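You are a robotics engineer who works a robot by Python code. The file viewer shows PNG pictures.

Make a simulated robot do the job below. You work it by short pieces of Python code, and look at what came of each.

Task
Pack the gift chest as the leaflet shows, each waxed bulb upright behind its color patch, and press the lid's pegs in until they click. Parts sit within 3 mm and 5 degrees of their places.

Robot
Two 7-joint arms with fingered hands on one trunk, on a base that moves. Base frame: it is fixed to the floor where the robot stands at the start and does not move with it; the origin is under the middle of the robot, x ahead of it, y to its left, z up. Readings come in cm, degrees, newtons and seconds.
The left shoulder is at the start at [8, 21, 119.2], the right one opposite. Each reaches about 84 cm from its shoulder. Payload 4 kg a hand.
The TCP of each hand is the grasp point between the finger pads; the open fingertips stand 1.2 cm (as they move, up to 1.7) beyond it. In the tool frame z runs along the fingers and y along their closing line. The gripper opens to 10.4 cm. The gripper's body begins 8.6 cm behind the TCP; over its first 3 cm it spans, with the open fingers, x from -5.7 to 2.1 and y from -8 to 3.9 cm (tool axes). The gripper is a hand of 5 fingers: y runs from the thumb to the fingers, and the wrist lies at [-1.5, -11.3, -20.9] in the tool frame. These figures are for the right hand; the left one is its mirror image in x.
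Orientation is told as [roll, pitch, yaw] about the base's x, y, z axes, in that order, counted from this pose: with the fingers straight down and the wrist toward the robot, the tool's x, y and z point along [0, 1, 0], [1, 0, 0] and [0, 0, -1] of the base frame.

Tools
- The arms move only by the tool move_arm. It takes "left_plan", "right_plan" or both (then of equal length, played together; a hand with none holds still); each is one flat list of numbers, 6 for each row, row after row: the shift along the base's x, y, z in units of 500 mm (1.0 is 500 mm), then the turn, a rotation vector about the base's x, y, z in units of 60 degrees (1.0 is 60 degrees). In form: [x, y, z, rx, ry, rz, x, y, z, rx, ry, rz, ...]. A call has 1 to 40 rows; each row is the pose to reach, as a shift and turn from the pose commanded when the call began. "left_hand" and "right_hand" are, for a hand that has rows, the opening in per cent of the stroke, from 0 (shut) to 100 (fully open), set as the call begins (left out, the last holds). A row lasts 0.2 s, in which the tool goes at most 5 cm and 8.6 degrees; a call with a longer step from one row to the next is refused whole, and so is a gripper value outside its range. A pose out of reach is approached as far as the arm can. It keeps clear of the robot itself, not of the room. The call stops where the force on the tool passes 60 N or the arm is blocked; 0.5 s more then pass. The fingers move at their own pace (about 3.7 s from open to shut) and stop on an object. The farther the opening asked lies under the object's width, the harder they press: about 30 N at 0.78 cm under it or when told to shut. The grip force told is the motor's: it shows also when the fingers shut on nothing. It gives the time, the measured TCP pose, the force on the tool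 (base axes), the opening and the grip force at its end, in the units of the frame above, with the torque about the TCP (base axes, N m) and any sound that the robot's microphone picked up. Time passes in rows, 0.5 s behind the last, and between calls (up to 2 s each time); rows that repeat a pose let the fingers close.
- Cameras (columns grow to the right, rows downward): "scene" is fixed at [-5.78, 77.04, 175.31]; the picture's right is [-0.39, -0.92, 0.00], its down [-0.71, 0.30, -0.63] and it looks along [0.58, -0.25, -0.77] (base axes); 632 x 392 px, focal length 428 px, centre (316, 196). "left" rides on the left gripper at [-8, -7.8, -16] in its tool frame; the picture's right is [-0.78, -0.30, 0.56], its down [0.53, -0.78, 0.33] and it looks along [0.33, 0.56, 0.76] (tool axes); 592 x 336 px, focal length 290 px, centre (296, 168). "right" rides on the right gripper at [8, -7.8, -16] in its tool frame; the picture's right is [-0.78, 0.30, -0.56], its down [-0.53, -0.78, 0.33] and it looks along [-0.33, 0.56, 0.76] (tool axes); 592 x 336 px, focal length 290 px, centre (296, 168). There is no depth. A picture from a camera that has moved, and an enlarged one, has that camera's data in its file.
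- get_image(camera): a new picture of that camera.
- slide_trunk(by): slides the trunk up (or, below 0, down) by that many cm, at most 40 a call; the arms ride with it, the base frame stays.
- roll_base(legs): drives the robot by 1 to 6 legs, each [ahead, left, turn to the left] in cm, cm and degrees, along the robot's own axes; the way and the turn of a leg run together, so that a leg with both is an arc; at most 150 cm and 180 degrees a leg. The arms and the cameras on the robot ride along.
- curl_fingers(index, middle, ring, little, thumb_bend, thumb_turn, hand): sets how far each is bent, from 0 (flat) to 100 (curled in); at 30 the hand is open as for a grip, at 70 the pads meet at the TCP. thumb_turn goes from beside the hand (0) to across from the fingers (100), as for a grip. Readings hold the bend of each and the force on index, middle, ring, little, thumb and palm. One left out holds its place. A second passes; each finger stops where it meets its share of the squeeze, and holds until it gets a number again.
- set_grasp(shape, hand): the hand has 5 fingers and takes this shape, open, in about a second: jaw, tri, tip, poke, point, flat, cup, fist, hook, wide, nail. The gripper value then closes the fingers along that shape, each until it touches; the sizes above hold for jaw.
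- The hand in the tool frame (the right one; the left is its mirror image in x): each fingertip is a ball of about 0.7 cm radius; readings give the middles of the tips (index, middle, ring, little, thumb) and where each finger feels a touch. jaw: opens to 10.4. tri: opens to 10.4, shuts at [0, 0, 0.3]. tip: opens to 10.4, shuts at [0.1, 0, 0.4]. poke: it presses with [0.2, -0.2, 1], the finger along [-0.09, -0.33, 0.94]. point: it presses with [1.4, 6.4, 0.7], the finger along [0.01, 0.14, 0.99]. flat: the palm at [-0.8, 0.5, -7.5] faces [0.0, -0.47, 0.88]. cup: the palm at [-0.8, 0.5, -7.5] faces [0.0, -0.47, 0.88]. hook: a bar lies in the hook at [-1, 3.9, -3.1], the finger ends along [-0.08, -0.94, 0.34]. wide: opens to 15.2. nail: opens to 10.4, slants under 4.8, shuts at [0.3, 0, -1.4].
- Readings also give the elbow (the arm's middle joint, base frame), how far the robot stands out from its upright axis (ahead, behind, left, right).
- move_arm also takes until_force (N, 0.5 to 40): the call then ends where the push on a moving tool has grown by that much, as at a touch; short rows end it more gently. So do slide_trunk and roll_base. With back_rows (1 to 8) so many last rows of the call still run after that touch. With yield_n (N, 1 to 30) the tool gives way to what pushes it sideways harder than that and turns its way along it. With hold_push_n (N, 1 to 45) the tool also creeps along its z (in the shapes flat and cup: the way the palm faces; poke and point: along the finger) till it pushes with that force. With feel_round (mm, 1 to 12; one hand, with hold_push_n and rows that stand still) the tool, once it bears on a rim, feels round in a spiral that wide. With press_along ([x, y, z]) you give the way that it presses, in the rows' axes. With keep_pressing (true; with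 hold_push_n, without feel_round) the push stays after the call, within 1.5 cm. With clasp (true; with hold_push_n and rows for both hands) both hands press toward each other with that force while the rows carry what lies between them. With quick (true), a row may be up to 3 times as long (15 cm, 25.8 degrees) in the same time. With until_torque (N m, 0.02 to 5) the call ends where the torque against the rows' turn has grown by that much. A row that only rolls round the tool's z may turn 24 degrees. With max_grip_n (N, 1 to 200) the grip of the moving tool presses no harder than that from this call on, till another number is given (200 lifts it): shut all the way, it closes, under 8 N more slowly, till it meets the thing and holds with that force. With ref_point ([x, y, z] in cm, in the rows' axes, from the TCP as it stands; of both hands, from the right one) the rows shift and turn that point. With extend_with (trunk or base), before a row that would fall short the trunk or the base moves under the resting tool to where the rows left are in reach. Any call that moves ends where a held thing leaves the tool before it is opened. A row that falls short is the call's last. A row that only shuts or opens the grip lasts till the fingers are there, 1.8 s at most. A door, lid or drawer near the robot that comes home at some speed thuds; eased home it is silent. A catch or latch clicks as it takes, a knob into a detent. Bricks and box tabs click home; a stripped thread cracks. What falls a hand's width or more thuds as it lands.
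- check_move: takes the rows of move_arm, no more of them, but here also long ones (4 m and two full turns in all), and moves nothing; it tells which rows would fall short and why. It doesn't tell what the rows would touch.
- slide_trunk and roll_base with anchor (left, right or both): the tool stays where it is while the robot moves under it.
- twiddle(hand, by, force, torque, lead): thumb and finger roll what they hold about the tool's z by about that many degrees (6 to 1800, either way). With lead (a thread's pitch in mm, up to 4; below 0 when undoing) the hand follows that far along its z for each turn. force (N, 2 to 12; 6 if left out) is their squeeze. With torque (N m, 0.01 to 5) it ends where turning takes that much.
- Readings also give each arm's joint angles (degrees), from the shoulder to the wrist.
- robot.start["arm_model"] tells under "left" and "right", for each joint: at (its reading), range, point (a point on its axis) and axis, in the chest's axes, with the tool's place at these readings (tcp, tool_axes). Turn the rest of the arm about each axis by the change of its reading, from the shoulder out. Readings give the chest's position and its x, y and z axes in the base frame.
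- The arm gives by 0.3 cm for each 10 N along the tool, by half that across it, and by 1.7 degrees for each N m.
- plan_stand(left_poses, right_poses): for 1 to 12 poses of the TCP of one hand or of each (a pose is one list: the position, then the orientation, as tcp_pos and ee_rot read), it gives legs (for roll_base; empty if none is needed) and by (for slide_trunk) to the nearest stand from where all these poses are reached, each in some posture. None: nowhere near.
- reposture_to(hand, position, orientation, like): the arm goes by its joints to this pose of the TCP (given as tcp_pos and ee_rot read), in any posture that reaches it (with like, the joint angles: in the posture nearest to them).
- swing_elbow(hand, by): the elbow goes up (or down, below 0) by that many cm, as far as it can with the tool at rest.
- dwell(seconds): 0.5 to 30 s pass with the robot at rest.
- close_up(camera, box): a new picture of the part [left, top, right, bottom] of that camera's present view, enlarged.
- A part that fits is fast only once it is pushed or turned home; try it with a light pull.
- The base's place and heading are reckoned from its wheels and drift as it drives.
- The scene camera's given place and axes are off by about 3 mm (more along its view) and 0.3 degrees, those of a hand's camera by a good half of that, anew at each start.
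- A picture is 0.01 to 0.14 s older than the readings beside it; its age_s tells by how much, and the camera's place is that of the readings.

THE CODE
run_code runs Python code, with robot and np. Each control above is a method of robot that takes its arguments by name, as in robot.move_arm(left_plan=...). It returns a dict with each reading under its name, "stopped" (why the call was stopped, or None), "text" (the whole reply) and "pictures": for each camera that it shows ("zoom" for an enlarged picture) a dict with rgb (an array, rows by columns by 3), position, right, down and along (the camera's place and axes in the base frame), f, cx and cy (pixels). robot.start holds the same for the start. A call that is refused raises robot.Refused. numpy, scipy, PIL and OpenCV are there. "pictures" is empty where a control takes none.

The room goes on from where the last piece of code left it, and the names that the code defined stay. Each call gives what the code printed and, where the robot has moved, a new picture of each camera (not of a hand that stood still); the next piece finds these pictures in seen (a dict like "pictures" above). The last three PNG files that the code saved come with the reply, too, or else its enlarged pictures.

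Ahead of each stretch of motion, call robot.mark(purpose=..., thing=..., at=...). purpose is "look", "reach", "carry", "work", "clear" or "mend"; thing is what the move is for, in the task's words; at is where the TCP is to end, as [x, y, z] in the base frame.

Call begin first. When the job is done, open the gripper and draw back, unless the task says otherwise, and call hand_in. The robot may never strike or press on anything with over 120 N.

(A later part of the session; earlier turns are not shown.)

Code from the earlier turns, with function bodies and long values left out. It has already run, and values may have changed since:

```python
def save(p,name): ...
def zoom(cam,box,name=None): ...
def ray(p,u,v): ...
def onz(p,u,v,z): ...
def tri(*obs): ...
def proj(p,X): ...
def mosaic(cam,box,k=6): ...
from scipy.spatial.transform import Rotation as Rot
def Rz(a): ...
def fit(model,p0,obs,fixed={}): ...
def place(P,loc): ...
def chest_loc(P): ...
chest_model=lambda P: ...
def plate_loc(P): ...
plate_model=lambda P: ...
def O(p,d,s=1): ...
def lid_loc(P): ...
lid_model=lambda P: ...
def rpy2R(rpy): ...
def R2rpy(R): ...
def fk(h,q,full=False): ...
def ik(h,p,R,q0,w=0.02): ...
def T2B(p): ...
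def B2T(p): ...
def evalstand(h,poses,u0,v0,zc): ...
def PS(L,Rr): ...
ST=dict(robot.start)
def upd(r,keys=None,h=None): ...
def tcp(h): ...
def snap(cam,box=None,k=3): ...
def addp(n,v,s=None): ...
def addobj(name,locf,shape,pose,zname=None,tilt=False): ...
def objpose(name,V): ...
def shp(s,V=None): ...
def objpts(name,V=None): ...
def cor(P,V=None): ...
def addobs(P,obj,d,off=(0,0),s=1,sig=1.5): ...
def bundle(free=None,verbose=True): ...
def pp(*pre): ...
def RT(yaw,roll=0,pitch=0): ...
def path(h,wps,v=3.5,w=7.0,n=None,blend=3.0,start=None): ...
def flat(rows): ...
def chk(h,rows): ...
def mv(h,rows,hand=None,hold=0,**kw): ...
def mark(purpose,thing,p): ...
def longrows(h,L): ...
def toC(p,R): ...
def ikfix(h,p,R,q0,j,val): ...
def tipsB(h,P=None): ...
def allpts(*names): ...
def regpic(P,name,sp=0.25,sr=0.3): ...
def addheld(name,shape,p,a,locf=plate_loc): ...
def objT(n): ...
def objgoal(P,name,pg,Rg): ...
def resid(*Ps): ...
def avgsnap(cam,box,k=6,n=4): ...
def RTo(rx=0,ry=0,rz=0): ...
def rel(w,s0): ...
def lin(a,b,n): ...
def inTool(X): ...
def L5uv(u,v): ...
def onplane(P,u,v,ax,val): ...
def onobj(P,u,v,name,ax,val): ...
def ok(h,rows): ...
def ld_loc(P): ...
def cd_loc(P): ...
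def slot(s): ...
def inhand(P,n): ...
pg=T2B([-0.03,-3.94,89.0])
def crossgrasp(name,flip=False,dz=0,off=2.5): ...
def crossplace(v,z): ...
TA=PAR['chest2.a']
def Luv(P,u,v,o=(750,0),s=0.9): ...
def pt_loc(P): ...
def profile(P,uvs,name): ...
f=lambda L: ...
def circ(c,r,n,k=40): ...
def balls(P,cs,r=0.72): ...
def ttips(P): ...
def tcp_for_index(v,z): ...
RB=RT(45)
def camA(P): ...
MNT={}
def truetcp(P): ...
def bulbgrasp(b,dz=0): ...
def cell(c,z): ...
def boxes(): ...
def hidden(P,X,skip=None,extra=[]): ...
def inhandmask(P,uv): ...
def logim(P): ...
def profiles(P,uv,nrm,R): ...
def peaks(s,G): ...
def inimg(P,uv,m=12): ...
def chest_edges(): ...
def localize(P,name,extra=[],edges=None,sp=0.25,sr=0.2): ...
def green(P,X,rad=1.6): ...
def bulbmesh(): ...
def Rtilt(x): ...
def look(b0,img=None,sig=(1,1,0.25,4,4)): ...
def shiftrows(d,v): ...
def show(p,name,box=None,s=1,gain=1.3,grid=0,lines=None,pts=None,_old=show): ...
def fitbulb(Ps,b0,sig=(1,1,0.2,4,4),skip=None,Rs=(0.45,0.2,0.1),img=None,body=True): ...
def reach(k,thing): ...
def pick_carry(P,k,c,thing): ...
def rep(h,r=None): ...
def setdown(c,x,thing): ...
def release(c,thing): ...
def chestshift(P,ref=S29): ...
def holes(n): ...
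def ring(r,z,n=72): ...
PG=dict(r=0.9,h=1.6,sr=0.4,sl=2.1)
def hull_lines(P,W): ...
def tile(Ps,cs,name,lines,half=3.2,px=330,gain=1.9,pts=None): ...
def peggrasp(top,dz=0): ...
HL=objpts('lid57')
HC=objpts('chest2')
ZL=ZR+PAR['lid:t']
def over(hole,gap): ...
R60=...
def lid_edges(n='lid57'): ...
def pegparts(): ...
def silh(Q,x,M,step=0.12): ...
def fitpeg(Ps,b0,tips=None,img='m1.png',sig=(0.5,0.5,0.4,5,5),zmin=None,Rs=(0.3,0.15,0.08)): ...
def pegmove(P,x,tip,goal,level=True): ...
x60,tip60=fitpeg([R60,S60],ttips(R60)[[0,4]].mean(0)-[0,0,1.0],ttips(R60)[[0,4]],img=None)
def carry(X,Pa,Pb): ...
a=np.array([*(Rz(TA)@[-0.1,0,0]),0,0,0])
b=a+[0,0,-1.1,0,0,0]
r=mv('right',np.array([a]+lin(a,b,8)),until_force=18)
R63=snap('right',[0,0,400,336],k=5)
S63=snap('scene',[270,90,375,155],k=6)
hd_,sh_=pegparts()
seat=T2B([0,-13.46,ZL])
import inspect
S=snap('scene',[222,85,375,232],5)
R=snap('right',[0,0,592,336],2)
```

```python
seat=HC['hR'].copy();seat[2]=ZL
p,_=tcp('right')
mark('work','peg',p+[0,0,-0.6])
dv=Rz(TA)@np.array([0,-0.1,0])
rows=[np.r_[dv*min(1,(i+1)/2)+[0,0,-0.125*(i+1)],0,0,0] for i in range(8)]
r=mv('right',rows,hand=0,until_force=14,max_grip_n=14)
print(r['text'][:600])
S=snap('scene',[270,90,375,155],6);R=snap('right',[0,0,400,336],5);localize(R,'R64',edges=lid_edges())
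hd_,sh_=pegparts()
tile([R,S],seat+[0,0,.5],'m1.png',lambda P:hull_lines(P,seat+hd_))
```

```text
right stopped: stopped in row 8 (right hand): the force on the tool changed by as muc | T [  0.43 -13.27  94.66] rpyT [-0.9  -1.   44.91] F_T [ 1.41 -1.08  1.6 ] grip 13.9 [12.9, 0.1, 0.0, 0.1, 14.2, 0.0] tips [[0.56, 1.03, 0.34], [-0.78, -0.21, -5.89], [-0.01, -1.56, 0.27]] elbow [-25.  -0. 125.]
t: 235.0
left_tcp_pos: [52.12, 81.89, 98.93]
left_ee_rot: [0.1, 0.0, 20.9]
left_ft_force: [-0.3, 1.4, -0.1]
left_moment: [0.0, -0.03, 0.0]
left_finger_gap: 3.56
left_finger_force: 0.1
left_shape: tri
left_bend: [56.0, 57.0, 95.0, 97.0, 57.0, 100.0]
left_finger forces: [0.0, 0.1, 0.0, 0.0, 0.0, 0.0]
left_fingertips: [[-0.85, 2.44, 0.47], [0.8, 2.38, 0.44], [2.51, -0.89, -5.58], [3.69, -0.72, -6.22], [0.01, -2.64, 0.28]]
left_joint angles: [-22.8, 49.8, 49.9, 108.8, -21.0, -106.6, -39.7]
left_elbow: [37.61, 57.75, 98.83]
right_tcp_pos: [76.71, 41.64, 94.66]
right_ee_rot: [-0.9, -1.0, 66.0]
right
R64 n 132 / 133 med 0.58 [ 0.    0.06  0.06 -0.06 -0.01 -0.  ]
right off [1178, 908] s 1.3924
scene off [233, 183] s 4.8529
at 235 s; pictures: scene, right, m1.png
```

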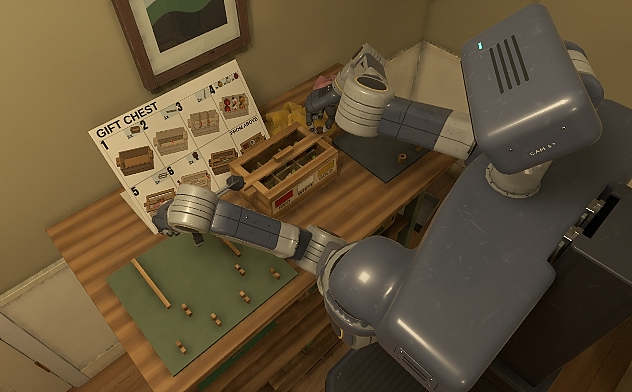

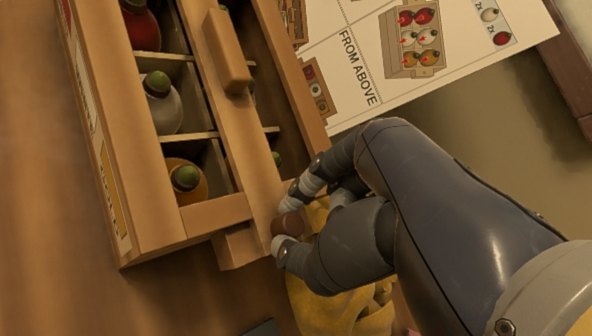

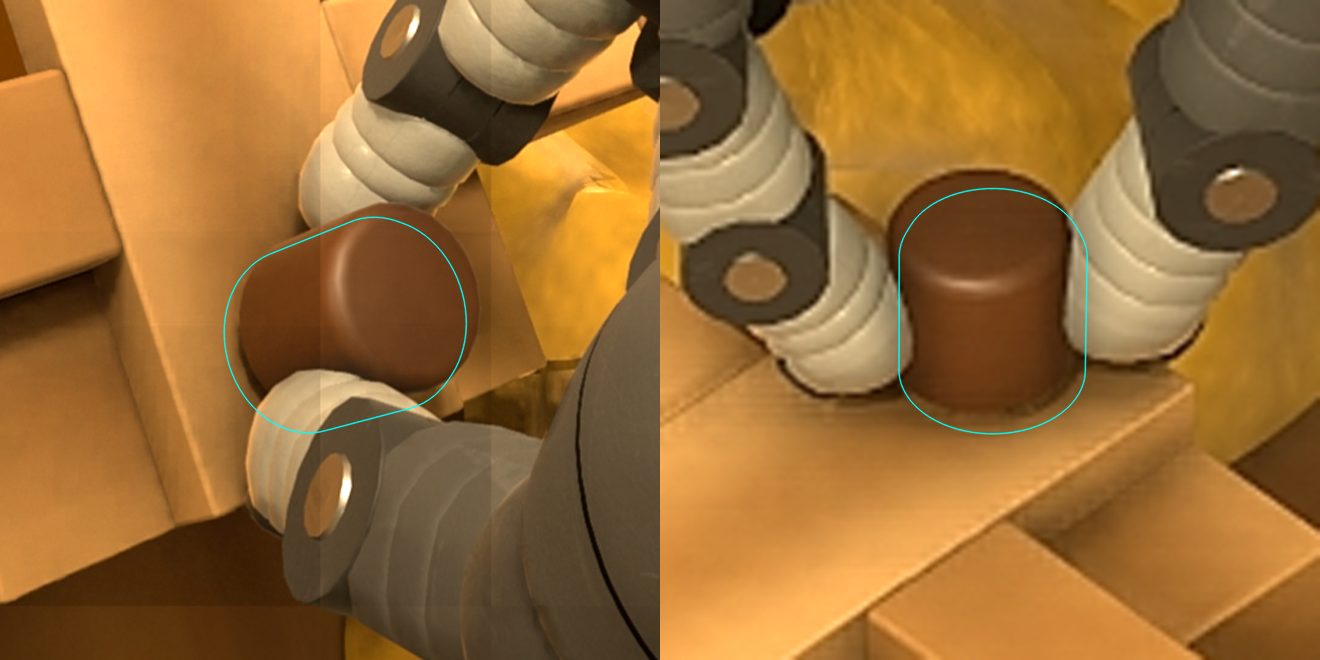

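```python
print(r['text'][600:]); print(r['stopped'])
x,tip=fitpeg([R,S],seat+[0,0,0.15],ttips(R)[[0,4]],zmin=ZL+0.05)
S2=snap('scene',[222,95,350,232],6);print(chestshift(S2))
```

```text
_ft_force: [1.7, -0.5, 1.6]
right_moment: [0.01, 0.02, -0.07]
right_finger_gap: 1.41
right_finger_force: 13.9
right_shape: tip
right_bend: [68.0, 100.0, 100.0, 100.0, 62.0, 100.0]
right_finger forces: [12.9, 0.1, 0.0, 0.1, 14.2, 0.0]
right_fingertips: [[0.56, 1.03, 0.34], [-0.78, -0.21, -5.89], [-2.45, -0.46, -6.58], [-3.79, -0.55, -7.07], [-0.01, -1.56, 0.27]]
right_touch: [[0.43, 0.62, 0.43], -, -, -, [0.13, -1.08, 0.22]]
right_joint angles: [-28.8, 99.5, 110.0, 79.8, -64.1, -76.8, -103.7]
right_elbow: [47.89, 44.58, 125.27]
right joints allow a turn about the tool's z of: [50.0, -90.0]
trunk travel left (down, up): [-56.8, 27.2]
robot x, y, heading: [15.19, 37.51, 20.9]
stands out: [64.4, 27.0, 34.6, 33.1]
chest position: [15.65, 37.89, 119.36]
chest axes: [[0.934, 0.3572, -0.0027], [-0.3572, 0.934, -0.0001], [0.0025, 0.0011, 1.0]]
stopped in row 8 (right hand): the force on the tool changed by as much as was asked; the commanded pose now lies on the row's line, as far along as the tool got
stopped in row 8 (right hand): the force on the tool changed by as much as was asked; the commanded pose now lies on the row's line, as far along as the tool got
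peg head bottom T [  0.   -13.46  93.45] tip T [ -0.08 -13.64  91.36] tilt [-4.88  2.21] n [45, 45] med 0.017
right off [1178, 956] s 1.65
scene off [242, 207] s 5.5932
earL (np.int64(-4), np.int64(-20)) 0.06; RED (np.int64(0), np.int64(0)) 0.97; GOLD (np.int64(0), np.int64(0)) 0.95; 
None
at 235 s; pictures: m1.png
```

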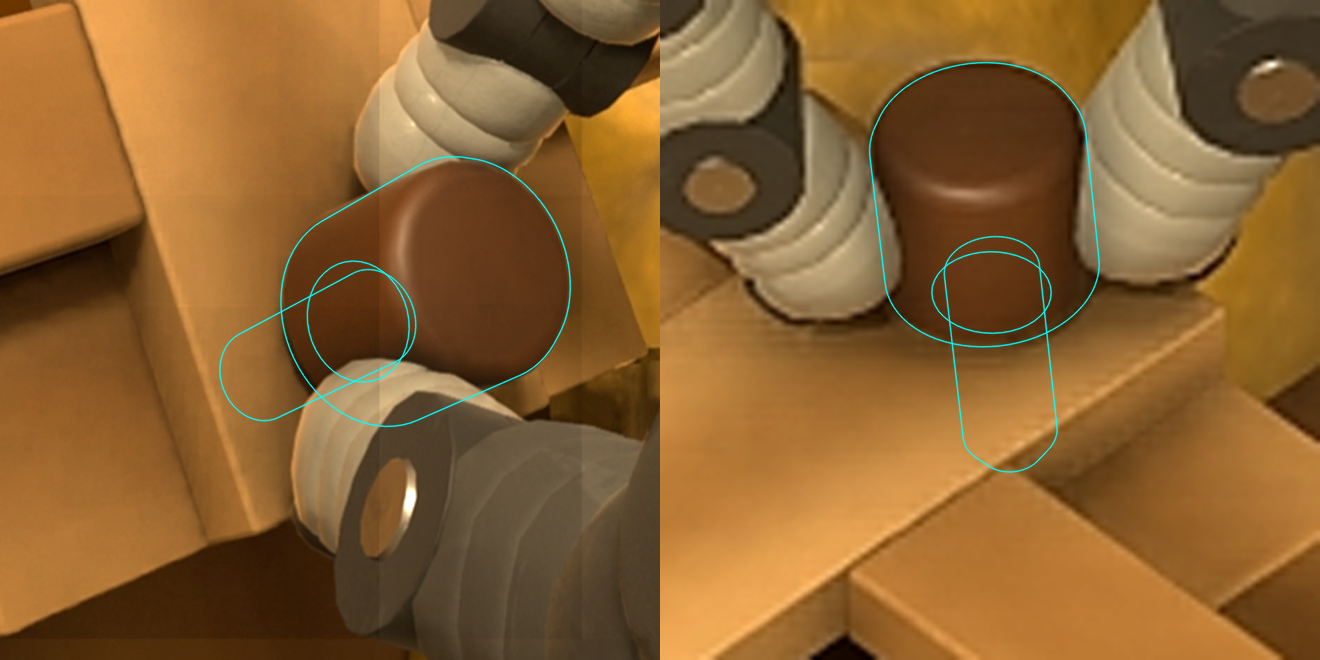

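```python
top2=objpts('p2')['tip'];print(B2T(top2))
Sc=cor(seen['scene']|{'cam':'scene'})
hl=HC['hL'].copy();hl[2]=ZL
print('hole px',proj(Sc,hl),proj(Sc,hl+[0,0,4.5]))
for (u,v,z,yaw) in [(-8.1,33.1,99,0),(-8,38,99,0),(-12,37,99,0),(-12,36,101,-20),(-8,36,99,-25),(-14,36,100,-10)]:
    R_=RT(yaw,0,0);p_=T2B([u,v,z]);c=p_+R_@MNT['left'][0];A=R_@MNT['left'][1]
    q=lambda X:(lambda d:(296+290*d[0]/d[2],168+290*d[1]/d[2]))(A.T@(X-c))
    print((u,v,z,yaw),'cam px in scene',proj(Sc,c),'hole in left',np.round(q(hl)),np.round(q(hl+[0,0,4.5])))
p,R0=tcp('right')
g=peggrasp(top2,2.5)
rowsR=path('right',[(p+[0,0,5],RB),(g[0]+[0,0,8],RB),g],v=2.8,blend=3)
print(len(rowsR),ok('right',rowsR))
s0=tcp('right')
test=[rel(w,s0) for w in [(p+[0,0,5],RB),(g[0]+[0,0,8],RB),peggrasp(top2),(peggrasp(top2)[0]+[0,0,15],RB),over('hL',4.5),over('hL',0.8),over('hL',-2.1)]]
print(robot.check_move(right_plan=flat(test))['text'][:600])
S=snap('scene',[370,130,440,185],6);tile([S],top2-[0,0,1],'m1.png',lambda P:hull_lines(P,top2-[0,0,PG['h']]+hd_))
```

```text
[-17.9  -38.17  86.64]
hole px [244.12 183.43] [241.72 171.44]
(-8.1, 33.1, 99, 0) cam px in scene [231.66 186.29] hole in left [518.  15.] [519. -38.]
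(-8, 38, 99, 0) cam px in scene [209.41 200.29] hole in left [593. -35.] [ 610. -104.]
(-12, 37, 99, 0) cam px in scene [227.15 209.95] hole in left [533. -45.] [ 538. -106.]
(-12, 36, 101, -20) cam px in scene [222.88 217.49] hole in left [416.  -4.] [404. -42.]
(-8, 36, 99, -25) cam px in scene [208.44 215.1 ] hole in left [423. -10.] [410. -54.]
(-14, 36, 100, -10) cam px in scene [235.33 218.9 ] hole in left [446. -27.] [437. -72.]
24 True
every row is in reach
right fingertips at the last pose, as now bent (base frame): [[67.5, 66.9, 93.8], [66.4, 65.6, 100.1], [66.3, 63.9, 100.8], [66.2, 62.7, 101.4], [64.9, 66.3, 94.1]]
scene off [239, 11] s 5.2381
at 235 s; pictures: scene, m1.png
```

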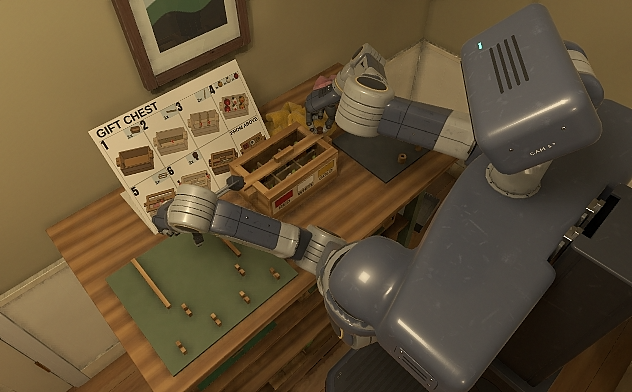

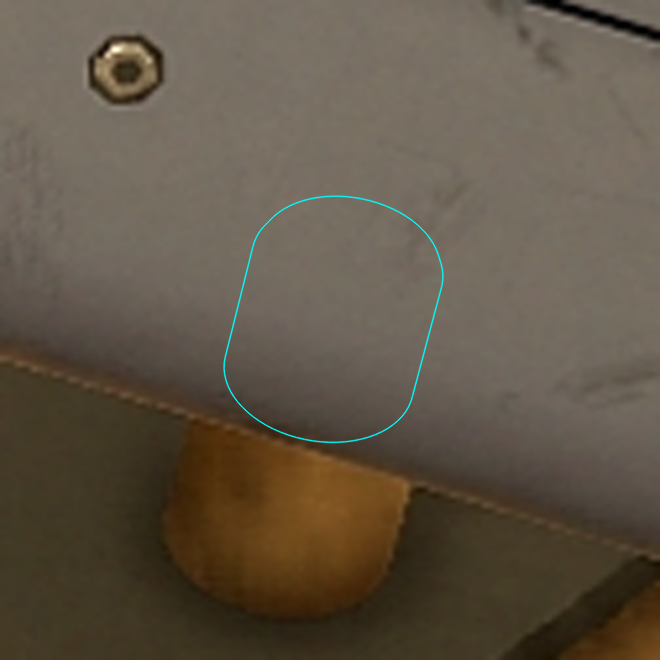

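```python
u,v,z,yaw=(-13,35,105,-25)
R_=RT(yaw,0,0);p_=T2B([u,v,z]);c=p_+R_@MNT['left'][0];A=R_@MNT['left'][1]
print('cam px in scene',proj(Sc,c),'wrist',proj(Sc,p_+R_@np.array([1.5,-11.3,-20.9])),'hole in left',np.round(q(hl)),np.round(q(hl+[0,0,4.5])))
rowsL=path('left',[(p_,R_)],n=len(rowsR))
t=robot.check_move(left_plan=flat(rowsL),right_plan=flat(rowsR))['text'].split('\n')[0];print(t)
if t.startswith('every'):
    mark('clear','peg',p+[0,0,5])
    r=mv('right',[np.zeros(6)],hand=34)
    mark('reach','second peg',peggrasp(top2)[0])
    p,R0=tcp('right')
    rowsR=path('right',[(p+[0,0,5],RB),(g[0]+[0,0,8],RB),g],v=2.8,blend=3);rowsL=path('left',[(p_,R_)],n=len(rowsR))
    r=upd(robot.move_arm(left_plan=flat(rowsL),right_plan=flat(rowsR)));rep('right',r);rep('left',r)
    R=snap('right',[100,100,400,336],4);S=snap('scene',[222,85,440,232],5)
    tile([R,S],top2-[0,0,0.5],'m1.png',lambda P:hull_lines(P,top2-[0,0,PG['h']]+hd_))
    tile([S],seat+[0,0,.5],'m2.png',lambda P:hull_lines(P,seat+hd_))
    print(B2T(truetcp(R)[0]),[B2T(t) for t in ttips(R)[[0,4]]])
```

```text
cam px in scene [225.84 154.92] wrist [229.78 178.99] hole in left [748. 134.] [806.  93.]
every row is in reach
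right stopped: None | T [  0.14 -13.26  94.62] rpyT [-1.   -0.8  45.01] F_T [1.56 1.54 3.6 ] grip 0.1 [3.7, 0.0, 0.0, 0.0, 0.0, 0.1] tips [[-0.07, 2.62, 0.41], [-0.96, -0.36, -4.84], [0.03, -2.68, 0.23]] elbow [-25.  -0. 125.]
    {'left_mean force': [-0.07, -0.09, -0.16], 'right_mean force': [0.52, -0.1, 2.07]}
right stopped: None | T [-17.63 -38.18  88.64] rpyT [ -1.9    1.6  -86.79] F_T [-0.39 -0.17  0.3 ] grip 0.1 [0.0, 0.0, 0.0, 0.1, 0.1, 0.0] tips [[0.01, 2.49, 0.48], [-0.95, -0.38, -4.64], [0.03, -2.68, 0.23]] elbow [-26.   1. 116.]
left stopped: None | T [-13.12  34.81 105.09] rpyT [ -0.3    1.2  -90.89] F_T [-0.14  1.02  0.3 ] grip 0.0 [0.0, 0.1, 0.1, 0.1, 0.0, 0.0] tips [[-0.85, 2.44, 0.47], [0.8, 2.38, 0.44], [0.01, -2.64, 0.28]] elbow [-38.  53. 114.]
right off [517, 345] s 1.8966
scene off [940, 227] s 6.2264
scene off [434, 177] s 5.7895
[-17.78 -38.21  88.81] [array([-17.65, -40.68,  88.27]), array([-17.9 , -35.52,  88.65])]
at 248 s; pictures: scene, right, left, m1.png, m2.png
```

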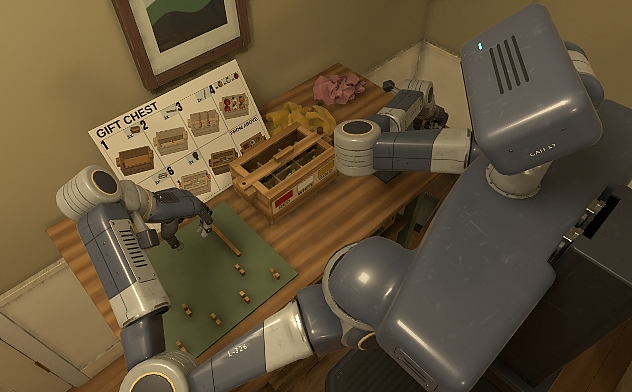

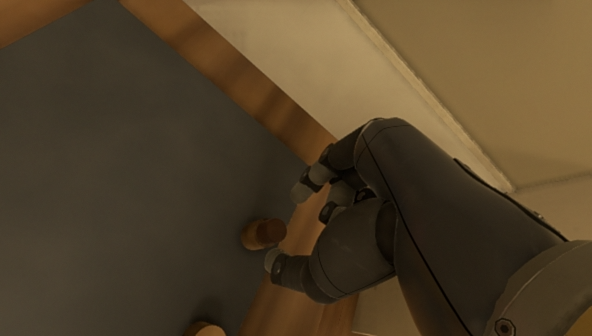

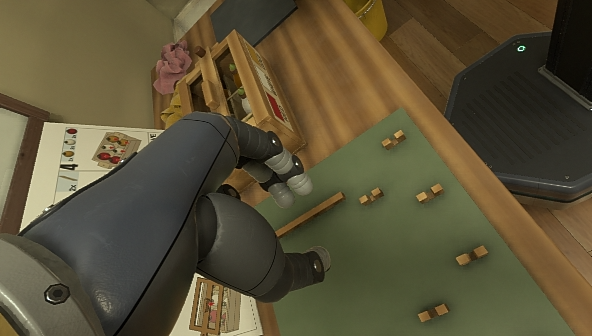

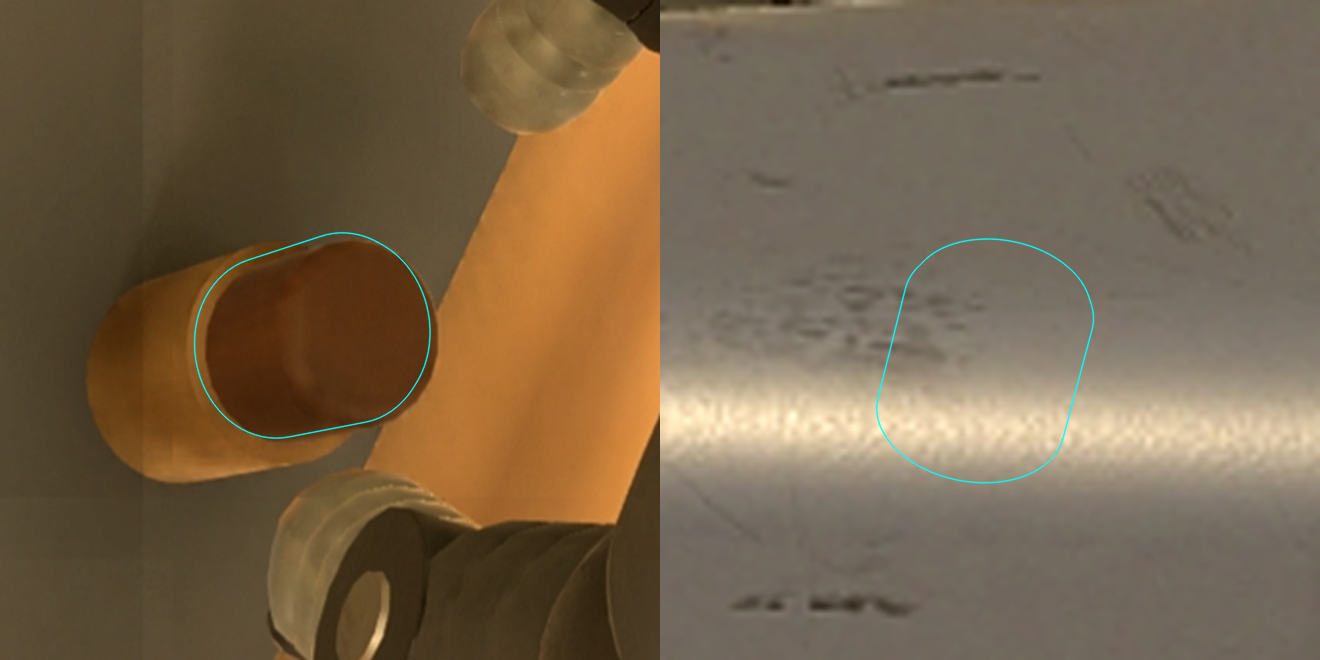

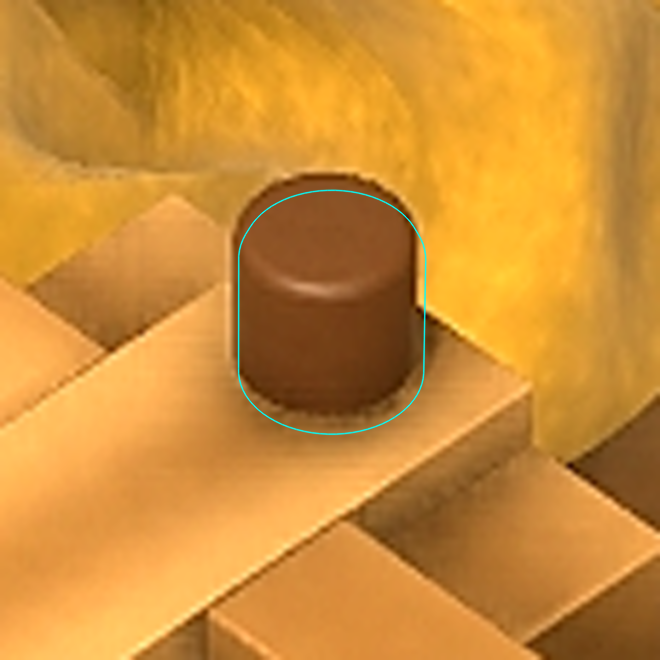

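```python
import types
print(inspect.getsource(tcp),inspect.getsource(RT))
R0=np.array([[0,1,0],[1,0,0],[0,0,-1.]]).T
mine={'u','v','z','yaw','c','A','q','g','t','p','x','tip','S','R','Sc','hl','s0','test','top2','R_','p_','dv','rows','seat','S2','r','f','rowsR','rowsL','R0','hd_','sh_'}
import dis
def gl(co):
    s={i.argval for i in dis.get_instructions(co) if i.opname=='LOAD_GLOBAL'}
    for k_ in co.co_consts:
        if isinstance(k_,types.CodeType): s|=gl(k_)
    return s
for n_,f_ in list(globals().items()):
    if isinstance(f_,types.FunctionType) and f_.__globals__ is globals():
        w_=gl(f_.__code__)&mine
        if w_: print(n_,w_)
print(tcp('right'),truetcp(R),R2rpy(Rz(-TA)@RB))
rep('right');rep('left')
print(ST['right_joint angles'],ST["right joints allow a turn about the tool's z of"],ST['left_joint angles'])
S2=snap('scene',[222,95,350,232],6);chestshift(S2);show(S2,'m1.png',gain=1.4)
```

```text
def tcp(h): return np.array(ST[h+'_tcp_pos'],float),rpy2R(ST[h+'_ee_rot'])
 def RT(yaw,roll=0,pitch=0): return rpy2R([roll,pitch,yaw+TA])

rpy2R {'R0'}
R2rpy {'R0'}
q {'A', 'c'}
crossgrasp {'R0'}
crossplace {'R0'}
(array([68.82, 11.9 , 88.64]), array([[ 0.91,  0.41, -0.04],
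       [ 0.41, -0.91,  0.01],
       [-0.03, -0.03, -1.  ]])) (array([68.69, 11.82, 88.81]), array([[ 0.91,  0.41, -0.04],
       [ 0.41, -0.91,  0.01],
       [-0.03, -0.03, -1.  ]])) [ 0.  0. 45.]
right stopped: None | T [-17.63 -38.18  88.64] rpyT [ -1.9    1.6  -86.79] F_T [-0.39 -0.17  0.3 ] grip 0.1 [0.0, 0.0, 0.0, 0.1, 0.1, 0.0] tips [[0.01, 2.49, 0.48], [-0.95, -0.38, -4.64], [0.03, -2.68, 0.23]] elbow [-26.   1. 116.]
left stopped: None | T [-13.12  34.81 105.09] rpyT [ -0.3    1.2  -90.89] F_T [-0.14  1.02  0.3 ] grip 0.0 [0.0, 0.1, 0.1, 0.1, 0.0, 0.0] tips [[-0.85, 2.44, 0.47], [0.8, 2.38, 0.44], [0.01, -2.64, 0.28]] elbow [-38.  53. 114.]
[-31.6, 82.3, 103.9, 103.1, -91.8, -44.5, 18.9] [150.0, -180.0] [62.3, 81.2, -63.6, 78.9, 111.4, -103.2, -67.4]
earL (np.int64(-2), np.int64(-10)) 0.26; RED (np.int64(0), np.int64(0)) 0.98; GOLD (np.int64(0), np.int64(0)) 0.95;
at 248 s; pictures: m1.png
```

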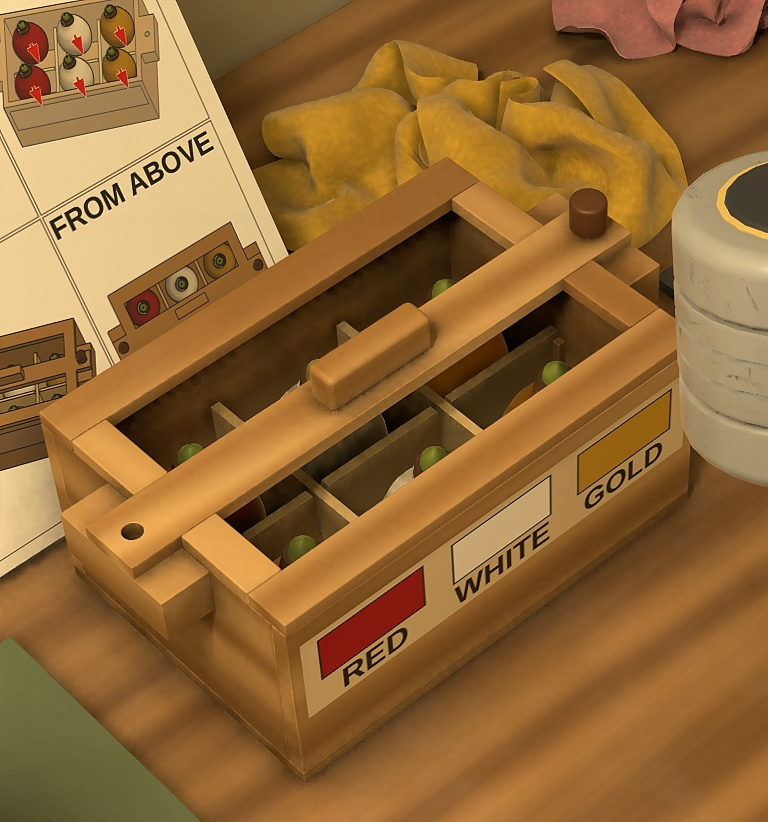

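```python
Q=cor(R);uvc=proj(Q,top2-[0,0,0.8])+np.array([9,2])/1.8966
d_=onz(Q,uvc,top2[2]-0.8)-(top2-[0,0,0.8]);print(d_)
RG=RT(-87)
pg=top2+0.6*d_+[0,0,-0.22]+RG@np.array([0,0.1,0])
mark('reach','second peg',pg)
r=mv('right',path('right',[(pg,RG)],v=1.2,start=truetcp(R)))
R=snap('right',[100,100,400,336],4)
tile([R],top2-[0,0,0.5],'m1.png',lambda P:hull_lines(P,top2-[0,0,PG['h']]+hd_),gain=2.3)
print(B2T(truetcp(R)[0]),[B2T(t) for t in ttips(R)[[0,4]]],B2T(top2+0.6*d_))
```

```text
Traceback (most recent call last):
  File "code102", line 2, in <module>
    d_=onz(Q,uvc,top2[2]-0.8)-(top2-[0,0,0.8]);print(d_)
       ~~~^^^^^^^^^^^^^^^^^^^
TypeError: onz() missing 1 required positional argument: 'z'
at 248 s; pictures: none, as the robot has not moved
```

```python
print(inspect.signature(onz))
d_=onz(Q,uvc[0],uvc[1],top2[2]-0.8)-(top2-[0,0,0.8]);print(d_)
assert np.linalg.norm(d_)<0.25
RG=RT(-87)
pg=top2+0.6*d_+[0,0,-0.22]+RG@np.array([0,0.1,0])
rows=path('right',[(pg,RG)],v=1.2,start=truetcp(R));print(rows[-1])
assert np.abs(rows[-1]).max()<3.5
mark('reach','second peg',pg)
r=mv('right',rows)
R=snap('right',[100,100,400,336],4)
tile([R],top2-[0,0,0.5],'m1.png',lambda P:hull_lines(P,top2-[0,0,PG['h']]+hd_),gain=2.3)
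print(B2T(truetcp(R)[0]),[B2T(t) for t in ttips(R)[[0,4]]],B2T(top2+0.6*d_))
```

```text
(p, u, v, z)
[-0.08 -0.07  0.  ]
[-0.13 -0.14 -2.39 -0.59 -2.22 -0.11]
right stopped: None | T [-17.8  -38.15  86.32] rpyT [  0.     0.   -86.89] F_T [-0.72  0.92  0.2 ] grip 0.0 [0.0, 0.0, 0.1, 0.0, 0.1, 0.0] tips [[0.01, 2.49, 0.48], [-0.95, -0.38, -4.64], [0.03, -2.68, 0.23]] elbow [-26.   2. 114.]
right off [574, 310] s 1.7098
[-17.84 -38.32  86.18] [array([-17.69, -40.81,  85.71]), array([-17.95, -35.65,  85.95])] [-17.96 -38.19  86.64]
at 249 s; pictures: scene, right, m1.png
```

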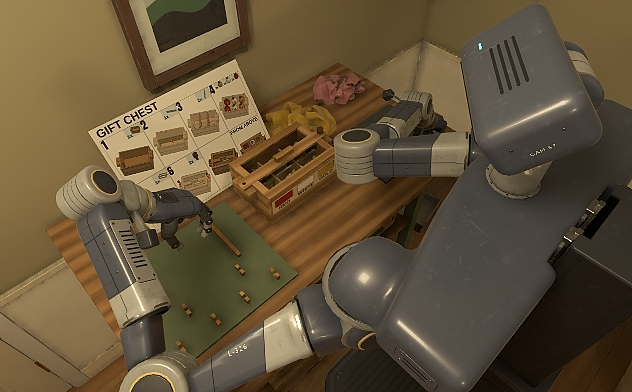

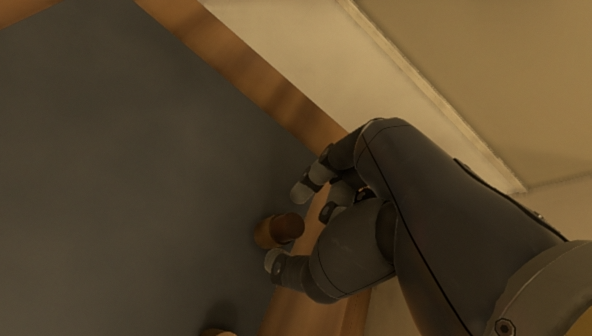

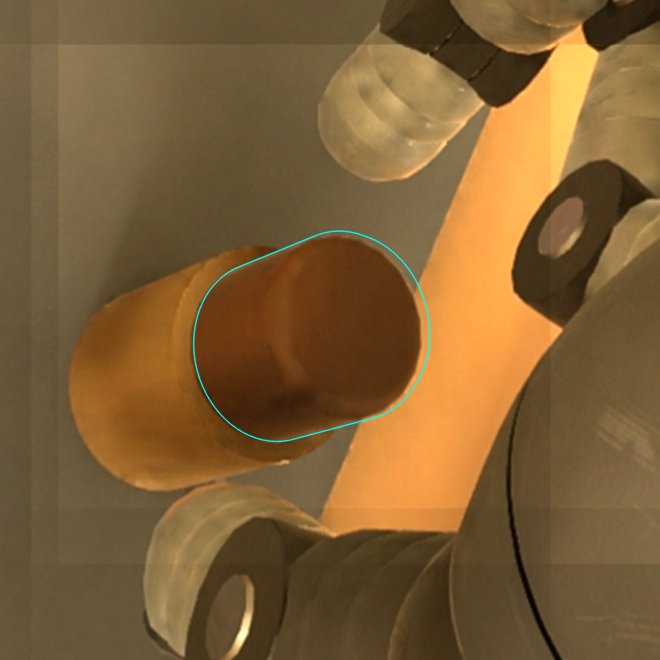

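```python
r=mv('right',[np.zeros(6)],hand=0,max_grip_n=11)
p=tcp('right')[0]
wp=[(p+[0,0,4.5],RG),(p+[0,0,14],RT(-60)),(over('hL',4.5)[0],RB),over('hL',0.8)]
rows=path('right',wp,v=2.8,w=7,blend=2.5);print(len(rows),ok('right',rows),rows[[0,1,2,3,-4,-3,-2,-1]])
R=snap('right',[100,100,400,336],4)
tile([R],top2-[0,0,0.5],'m1.png',lambda P:hull_lines(P,top2-[0,0,PG['h']]+hd_),gain=2.3)
```

```text
right stopped: None | T [-17.8  -38.16  86.34] rpyT [  0.1    0.   -86.89] F_T [0.4  0.49 0.7 ] grip 10.7 [11.1, 0.1, 0.0, 0.1, 11.2, 0.1] tips [[0.05, 1.09, 0.41], [-0.9, -0.34, -5.19], [0.01, -1.55, 0.27]] elbow [-26.   2. 114.]
    {'left_mean force': [0.04, 0.05, -0.14], 'right_mean force': [0.07, -0.26, 0.34]}
28 True [[  0.     0.     1.13  -0.01   0.02  -0.03]
 [  0.     0.     3.4   -0.03   0.07   0.38]
 [  0.     0.     6.12  -0.04   0.09   4.71]
 [  0.     0.     8.59  -0.05   0.09  11.5 ]
 [ -1.81  51.43  14.76  -0.12   0.   125.66]
 [ -1.9   54.06  14.32  -0.13   0.   130.72]
 [ -1.93  54.67  12.25  -0.13  -0.   131.89]
 [ -1.93  54.67  11.11  -0.13  -0.   131.89]]
right off [574, 312] s 1.7188
at 250 s; pictures: scene, right, m1.png
```

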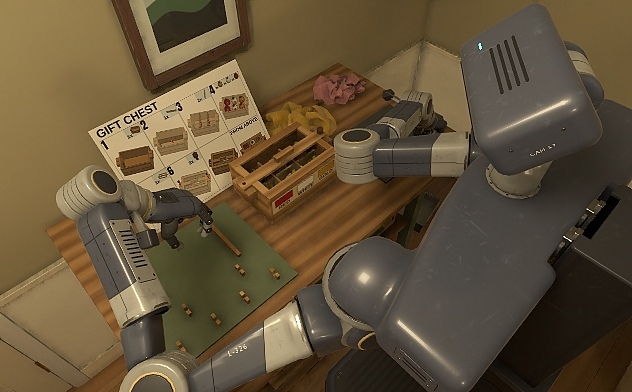

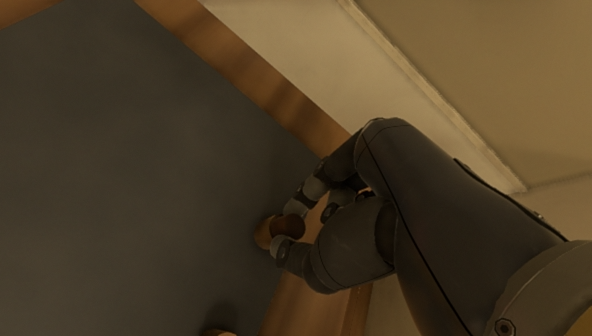

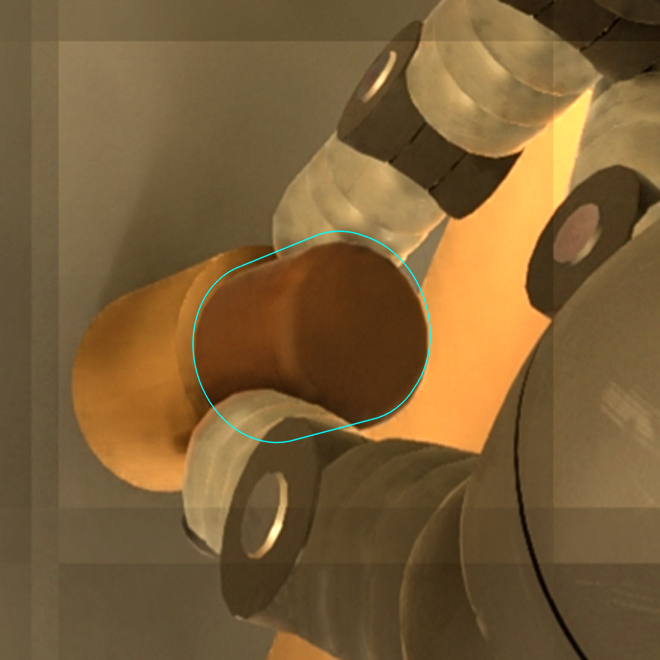

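```python
wp=[(p+[0,0,5],RG),(p+[0,0,14],RT(-60)),(over('hL',4.0)[0],RB),over('hL',0.85)]
rows=path('right',wp,v=2.3,w=6,blend=2.5);assert ok('right',rows) and len(rows)<=40
mark('carry','second peg',over('hL',-2.1)[0])
r=mv('right',rows)
S=snap('scene',[205,140,310,205],6);R=snap('right',[0,0,400,336],5);localize(R,'R65',edges=lid_edges())
pt,Rt=truetcp(R);b0=pt+Rt@np.array([0,-0.2,1.3])
x65,tip65=fitpeg([R,S],b0,ttips(R)[[0,4]]);R65=R;S65=S
print('hole',B2T(HC['hL']),B2T(HL['hL']))
```

```text
right stopped: None | T [-0.15 13.45 97.36] rpyT [-0.    0.1  45.11] F_T [-0.94  0.9   0.1 ] grip 10.9 [10.9, 0.0, 0.0, 0.0, 11.0, 0.0] tips [[0.12, 1.1, 0.54], [-0.85, -0.25, -5.84], [0.11, -1.6, 0.36]] elbow [-37.  11. 120.]
R65 n 60 / 60 med 0.79 [ 0.12 -0.11 -0.04  0.05  0.11 -0.16]
peg head bottom T [-0.16 13.12 95.83] tip T [-0.23 13.13 93.73] tilt [0.11 1.83] n [81, 96] med 0.011
right off [1188, 961] s 1.701
scene off [170, 161] s 4.9254
hole [-0.   13.47 92.42] [-0.04 13.46 93.18]
at 257 s; pictures: scene, right, m1.png
```

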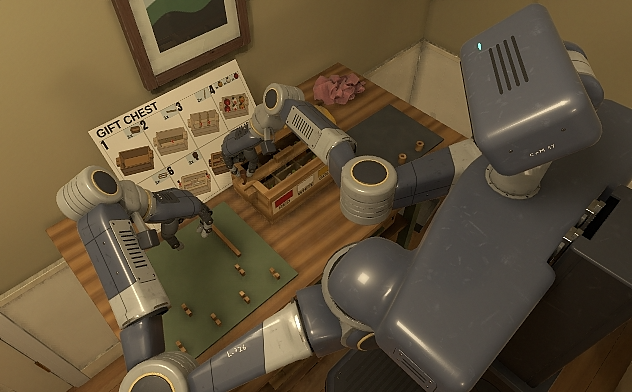

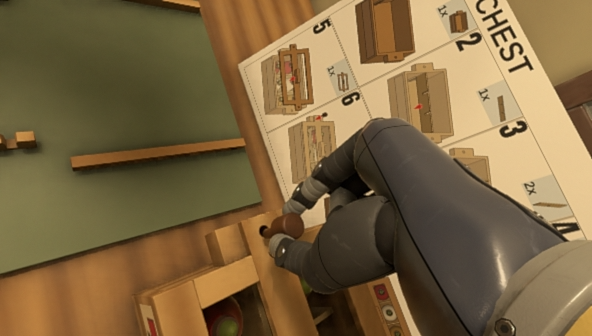

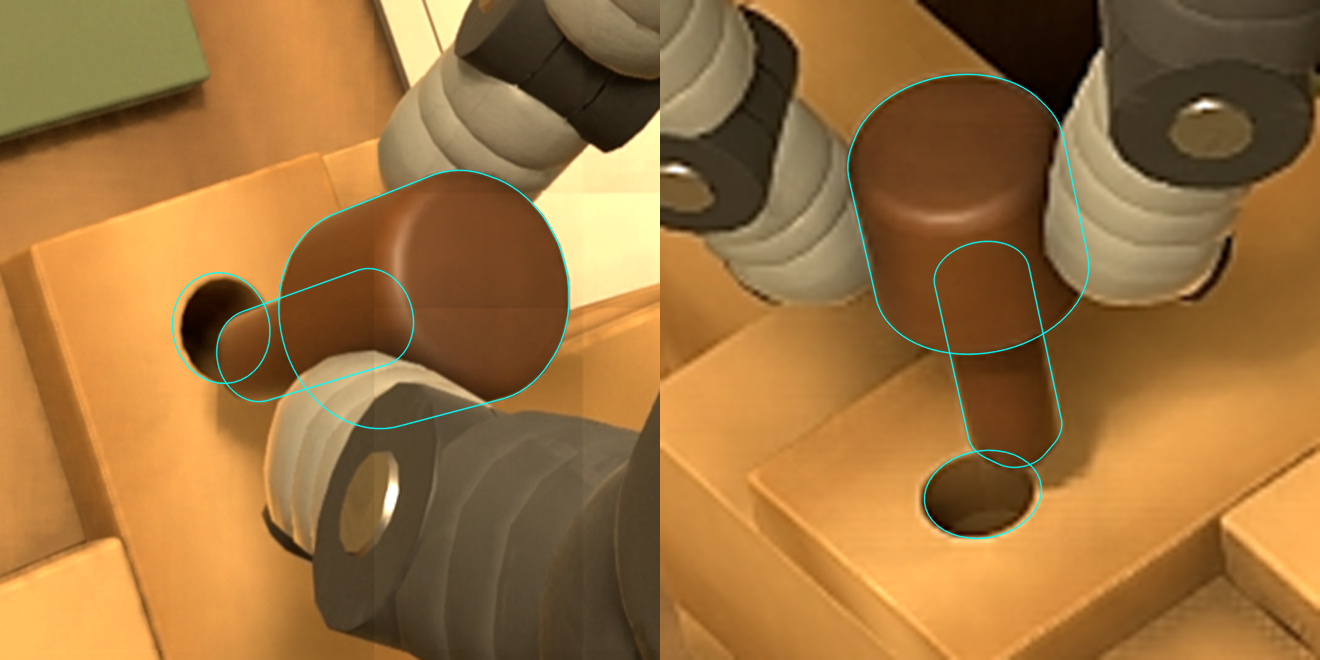

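```python
goal=T2B([-0.02,13.48,ZL+0.25])
d6=pegmove(R65,x65,tip65,goal,level=False)
dR=Rot.align_vectors([[0,0,1]],[(x65[:3]-tip65)/PG['sl']])[0].as_matrix()
s0=truetcp(R65);d6=rel((goal+dR@(s0[0]-tip65),dR@s0[1]),s0);print(d6)
assert np.abs(d6).max()<3
r=mv('right',lin(np.zeros(6),d6,2))
S=snap('scene',[205,140,310,205],6);R=snap('right',[0,0,400,336],5);localize(R,'R66',edges=lid_edges())
print('carried tip',B2T(carry(tip65,R65,R)))
x66,tip66=fitpeg([R,S],carry(x65[:3],R65,R),ttips(R)[[0,4]],Rs=(0.15,0.08));R66=R
```

```text
[-0.04  0.37 -0.27  0.56 -1.74  0.  ]
right stopped: None | T [-0.07 13.78 97.1 ] rpyT [-0.9  -1.   45.21] F_T [0.61 0.19 0.2 ] grip 10.9 [10.9, 0.0, 0.0, 0.0, 10.9, 0.0] tips [[0.12, 1.1, 0.54], [-0.85, -0.25, -5.84], [0.11, -1.6, 0.36]] elbow [-37.  11. 119.]
R66 n 55 / 56 med 0.93 [ 0.05 -0.09  0.12  0.07  0.27 -0.04]
carried tip [-0.03 13.58 93.5 ]
peg head bottom T [-0.   13.56 95.56] tip T [-0.04 13.56 93.46] tilt [0.09 0.99] n [83, 96] med 0.008
right off [1186, 962] s 1.701
scene off [160, 168] s 4.9254
at 258 s; pictures: scene, right, m1.png
```

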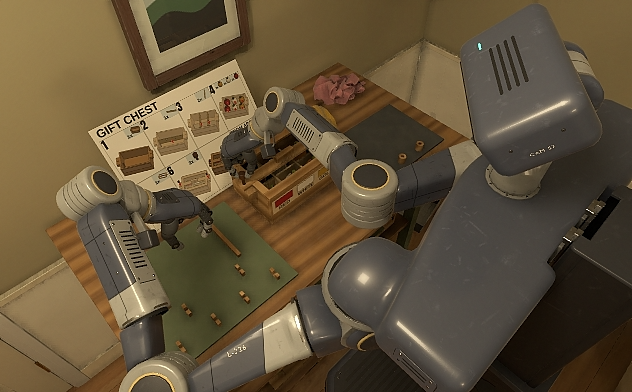

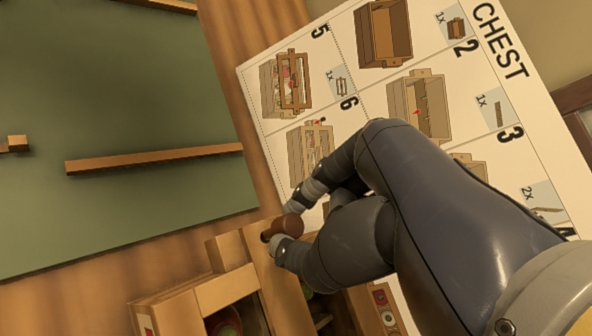

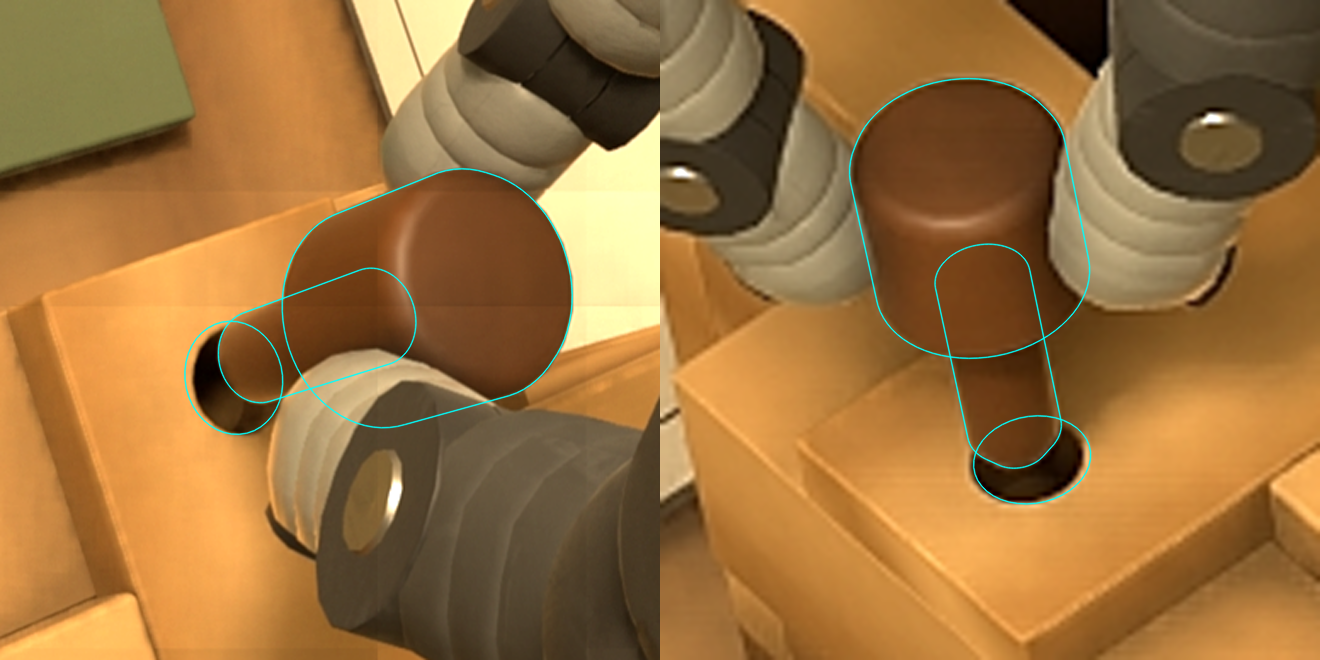

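```python
dv=Rz(TA)@np.array([0.0,-0.09,0])
rows=[np.r_[dv+[0,0,-zz],0,0,0] for zz in [0.1,0.3,0.5,0.75,1.0,1.25,1.5,1.75,2.0,2.2]]
r=mv('right',rows,until_force=8)
S=snap('scene',[205,140,310,205],6);R=snap('right',[0,0,400,336],5);localize(R,'R67',edges=lid_edges())
print('carried head bottom',B2T(carry(x66[:3],R66,R)))
x67,tip67=fitpeg([R,S],carry(x66[:3],R66,R),ttips(R)[[0,4]],Rs=(0.2,0.12,0.08),zmin=ZL+0.05);R67=R
```

```text
right stopped: stopped in row 10 (right hand): the force on the tool changed by as mu | T [ 0.13 13.72 95.88] rpyT [-1.   -1.5  45.01] F_T [2.28 1.48 0.5 ] grip 11.3 [12.1, 0.1, 0.0, 0.0, 9.8, 0.1] tips [[0.12, 1.1, 0.54], [-0.85, -0.25, -5.84], [0.11, -1.6, 0.36]] elbow [-37.  11. 119.]
R67 n 51 / 52 med 1.39 [ 0.27 -0.08 -0.18 -0.01 -0.04  0.05]
carried head bottom [ 0.26 13.46 93.99]
peg head bottom T [ 0.3  13.36 94.39] tip T [ 0.33 13.33 92.29] tilt [-0.86 -0.7 ] n [46, 45] med 0.019
right off [1204, 961] s 1.6837
scene off [164, 181] s 5.0
at 261 s; pictures: scene, right, m1.png
```

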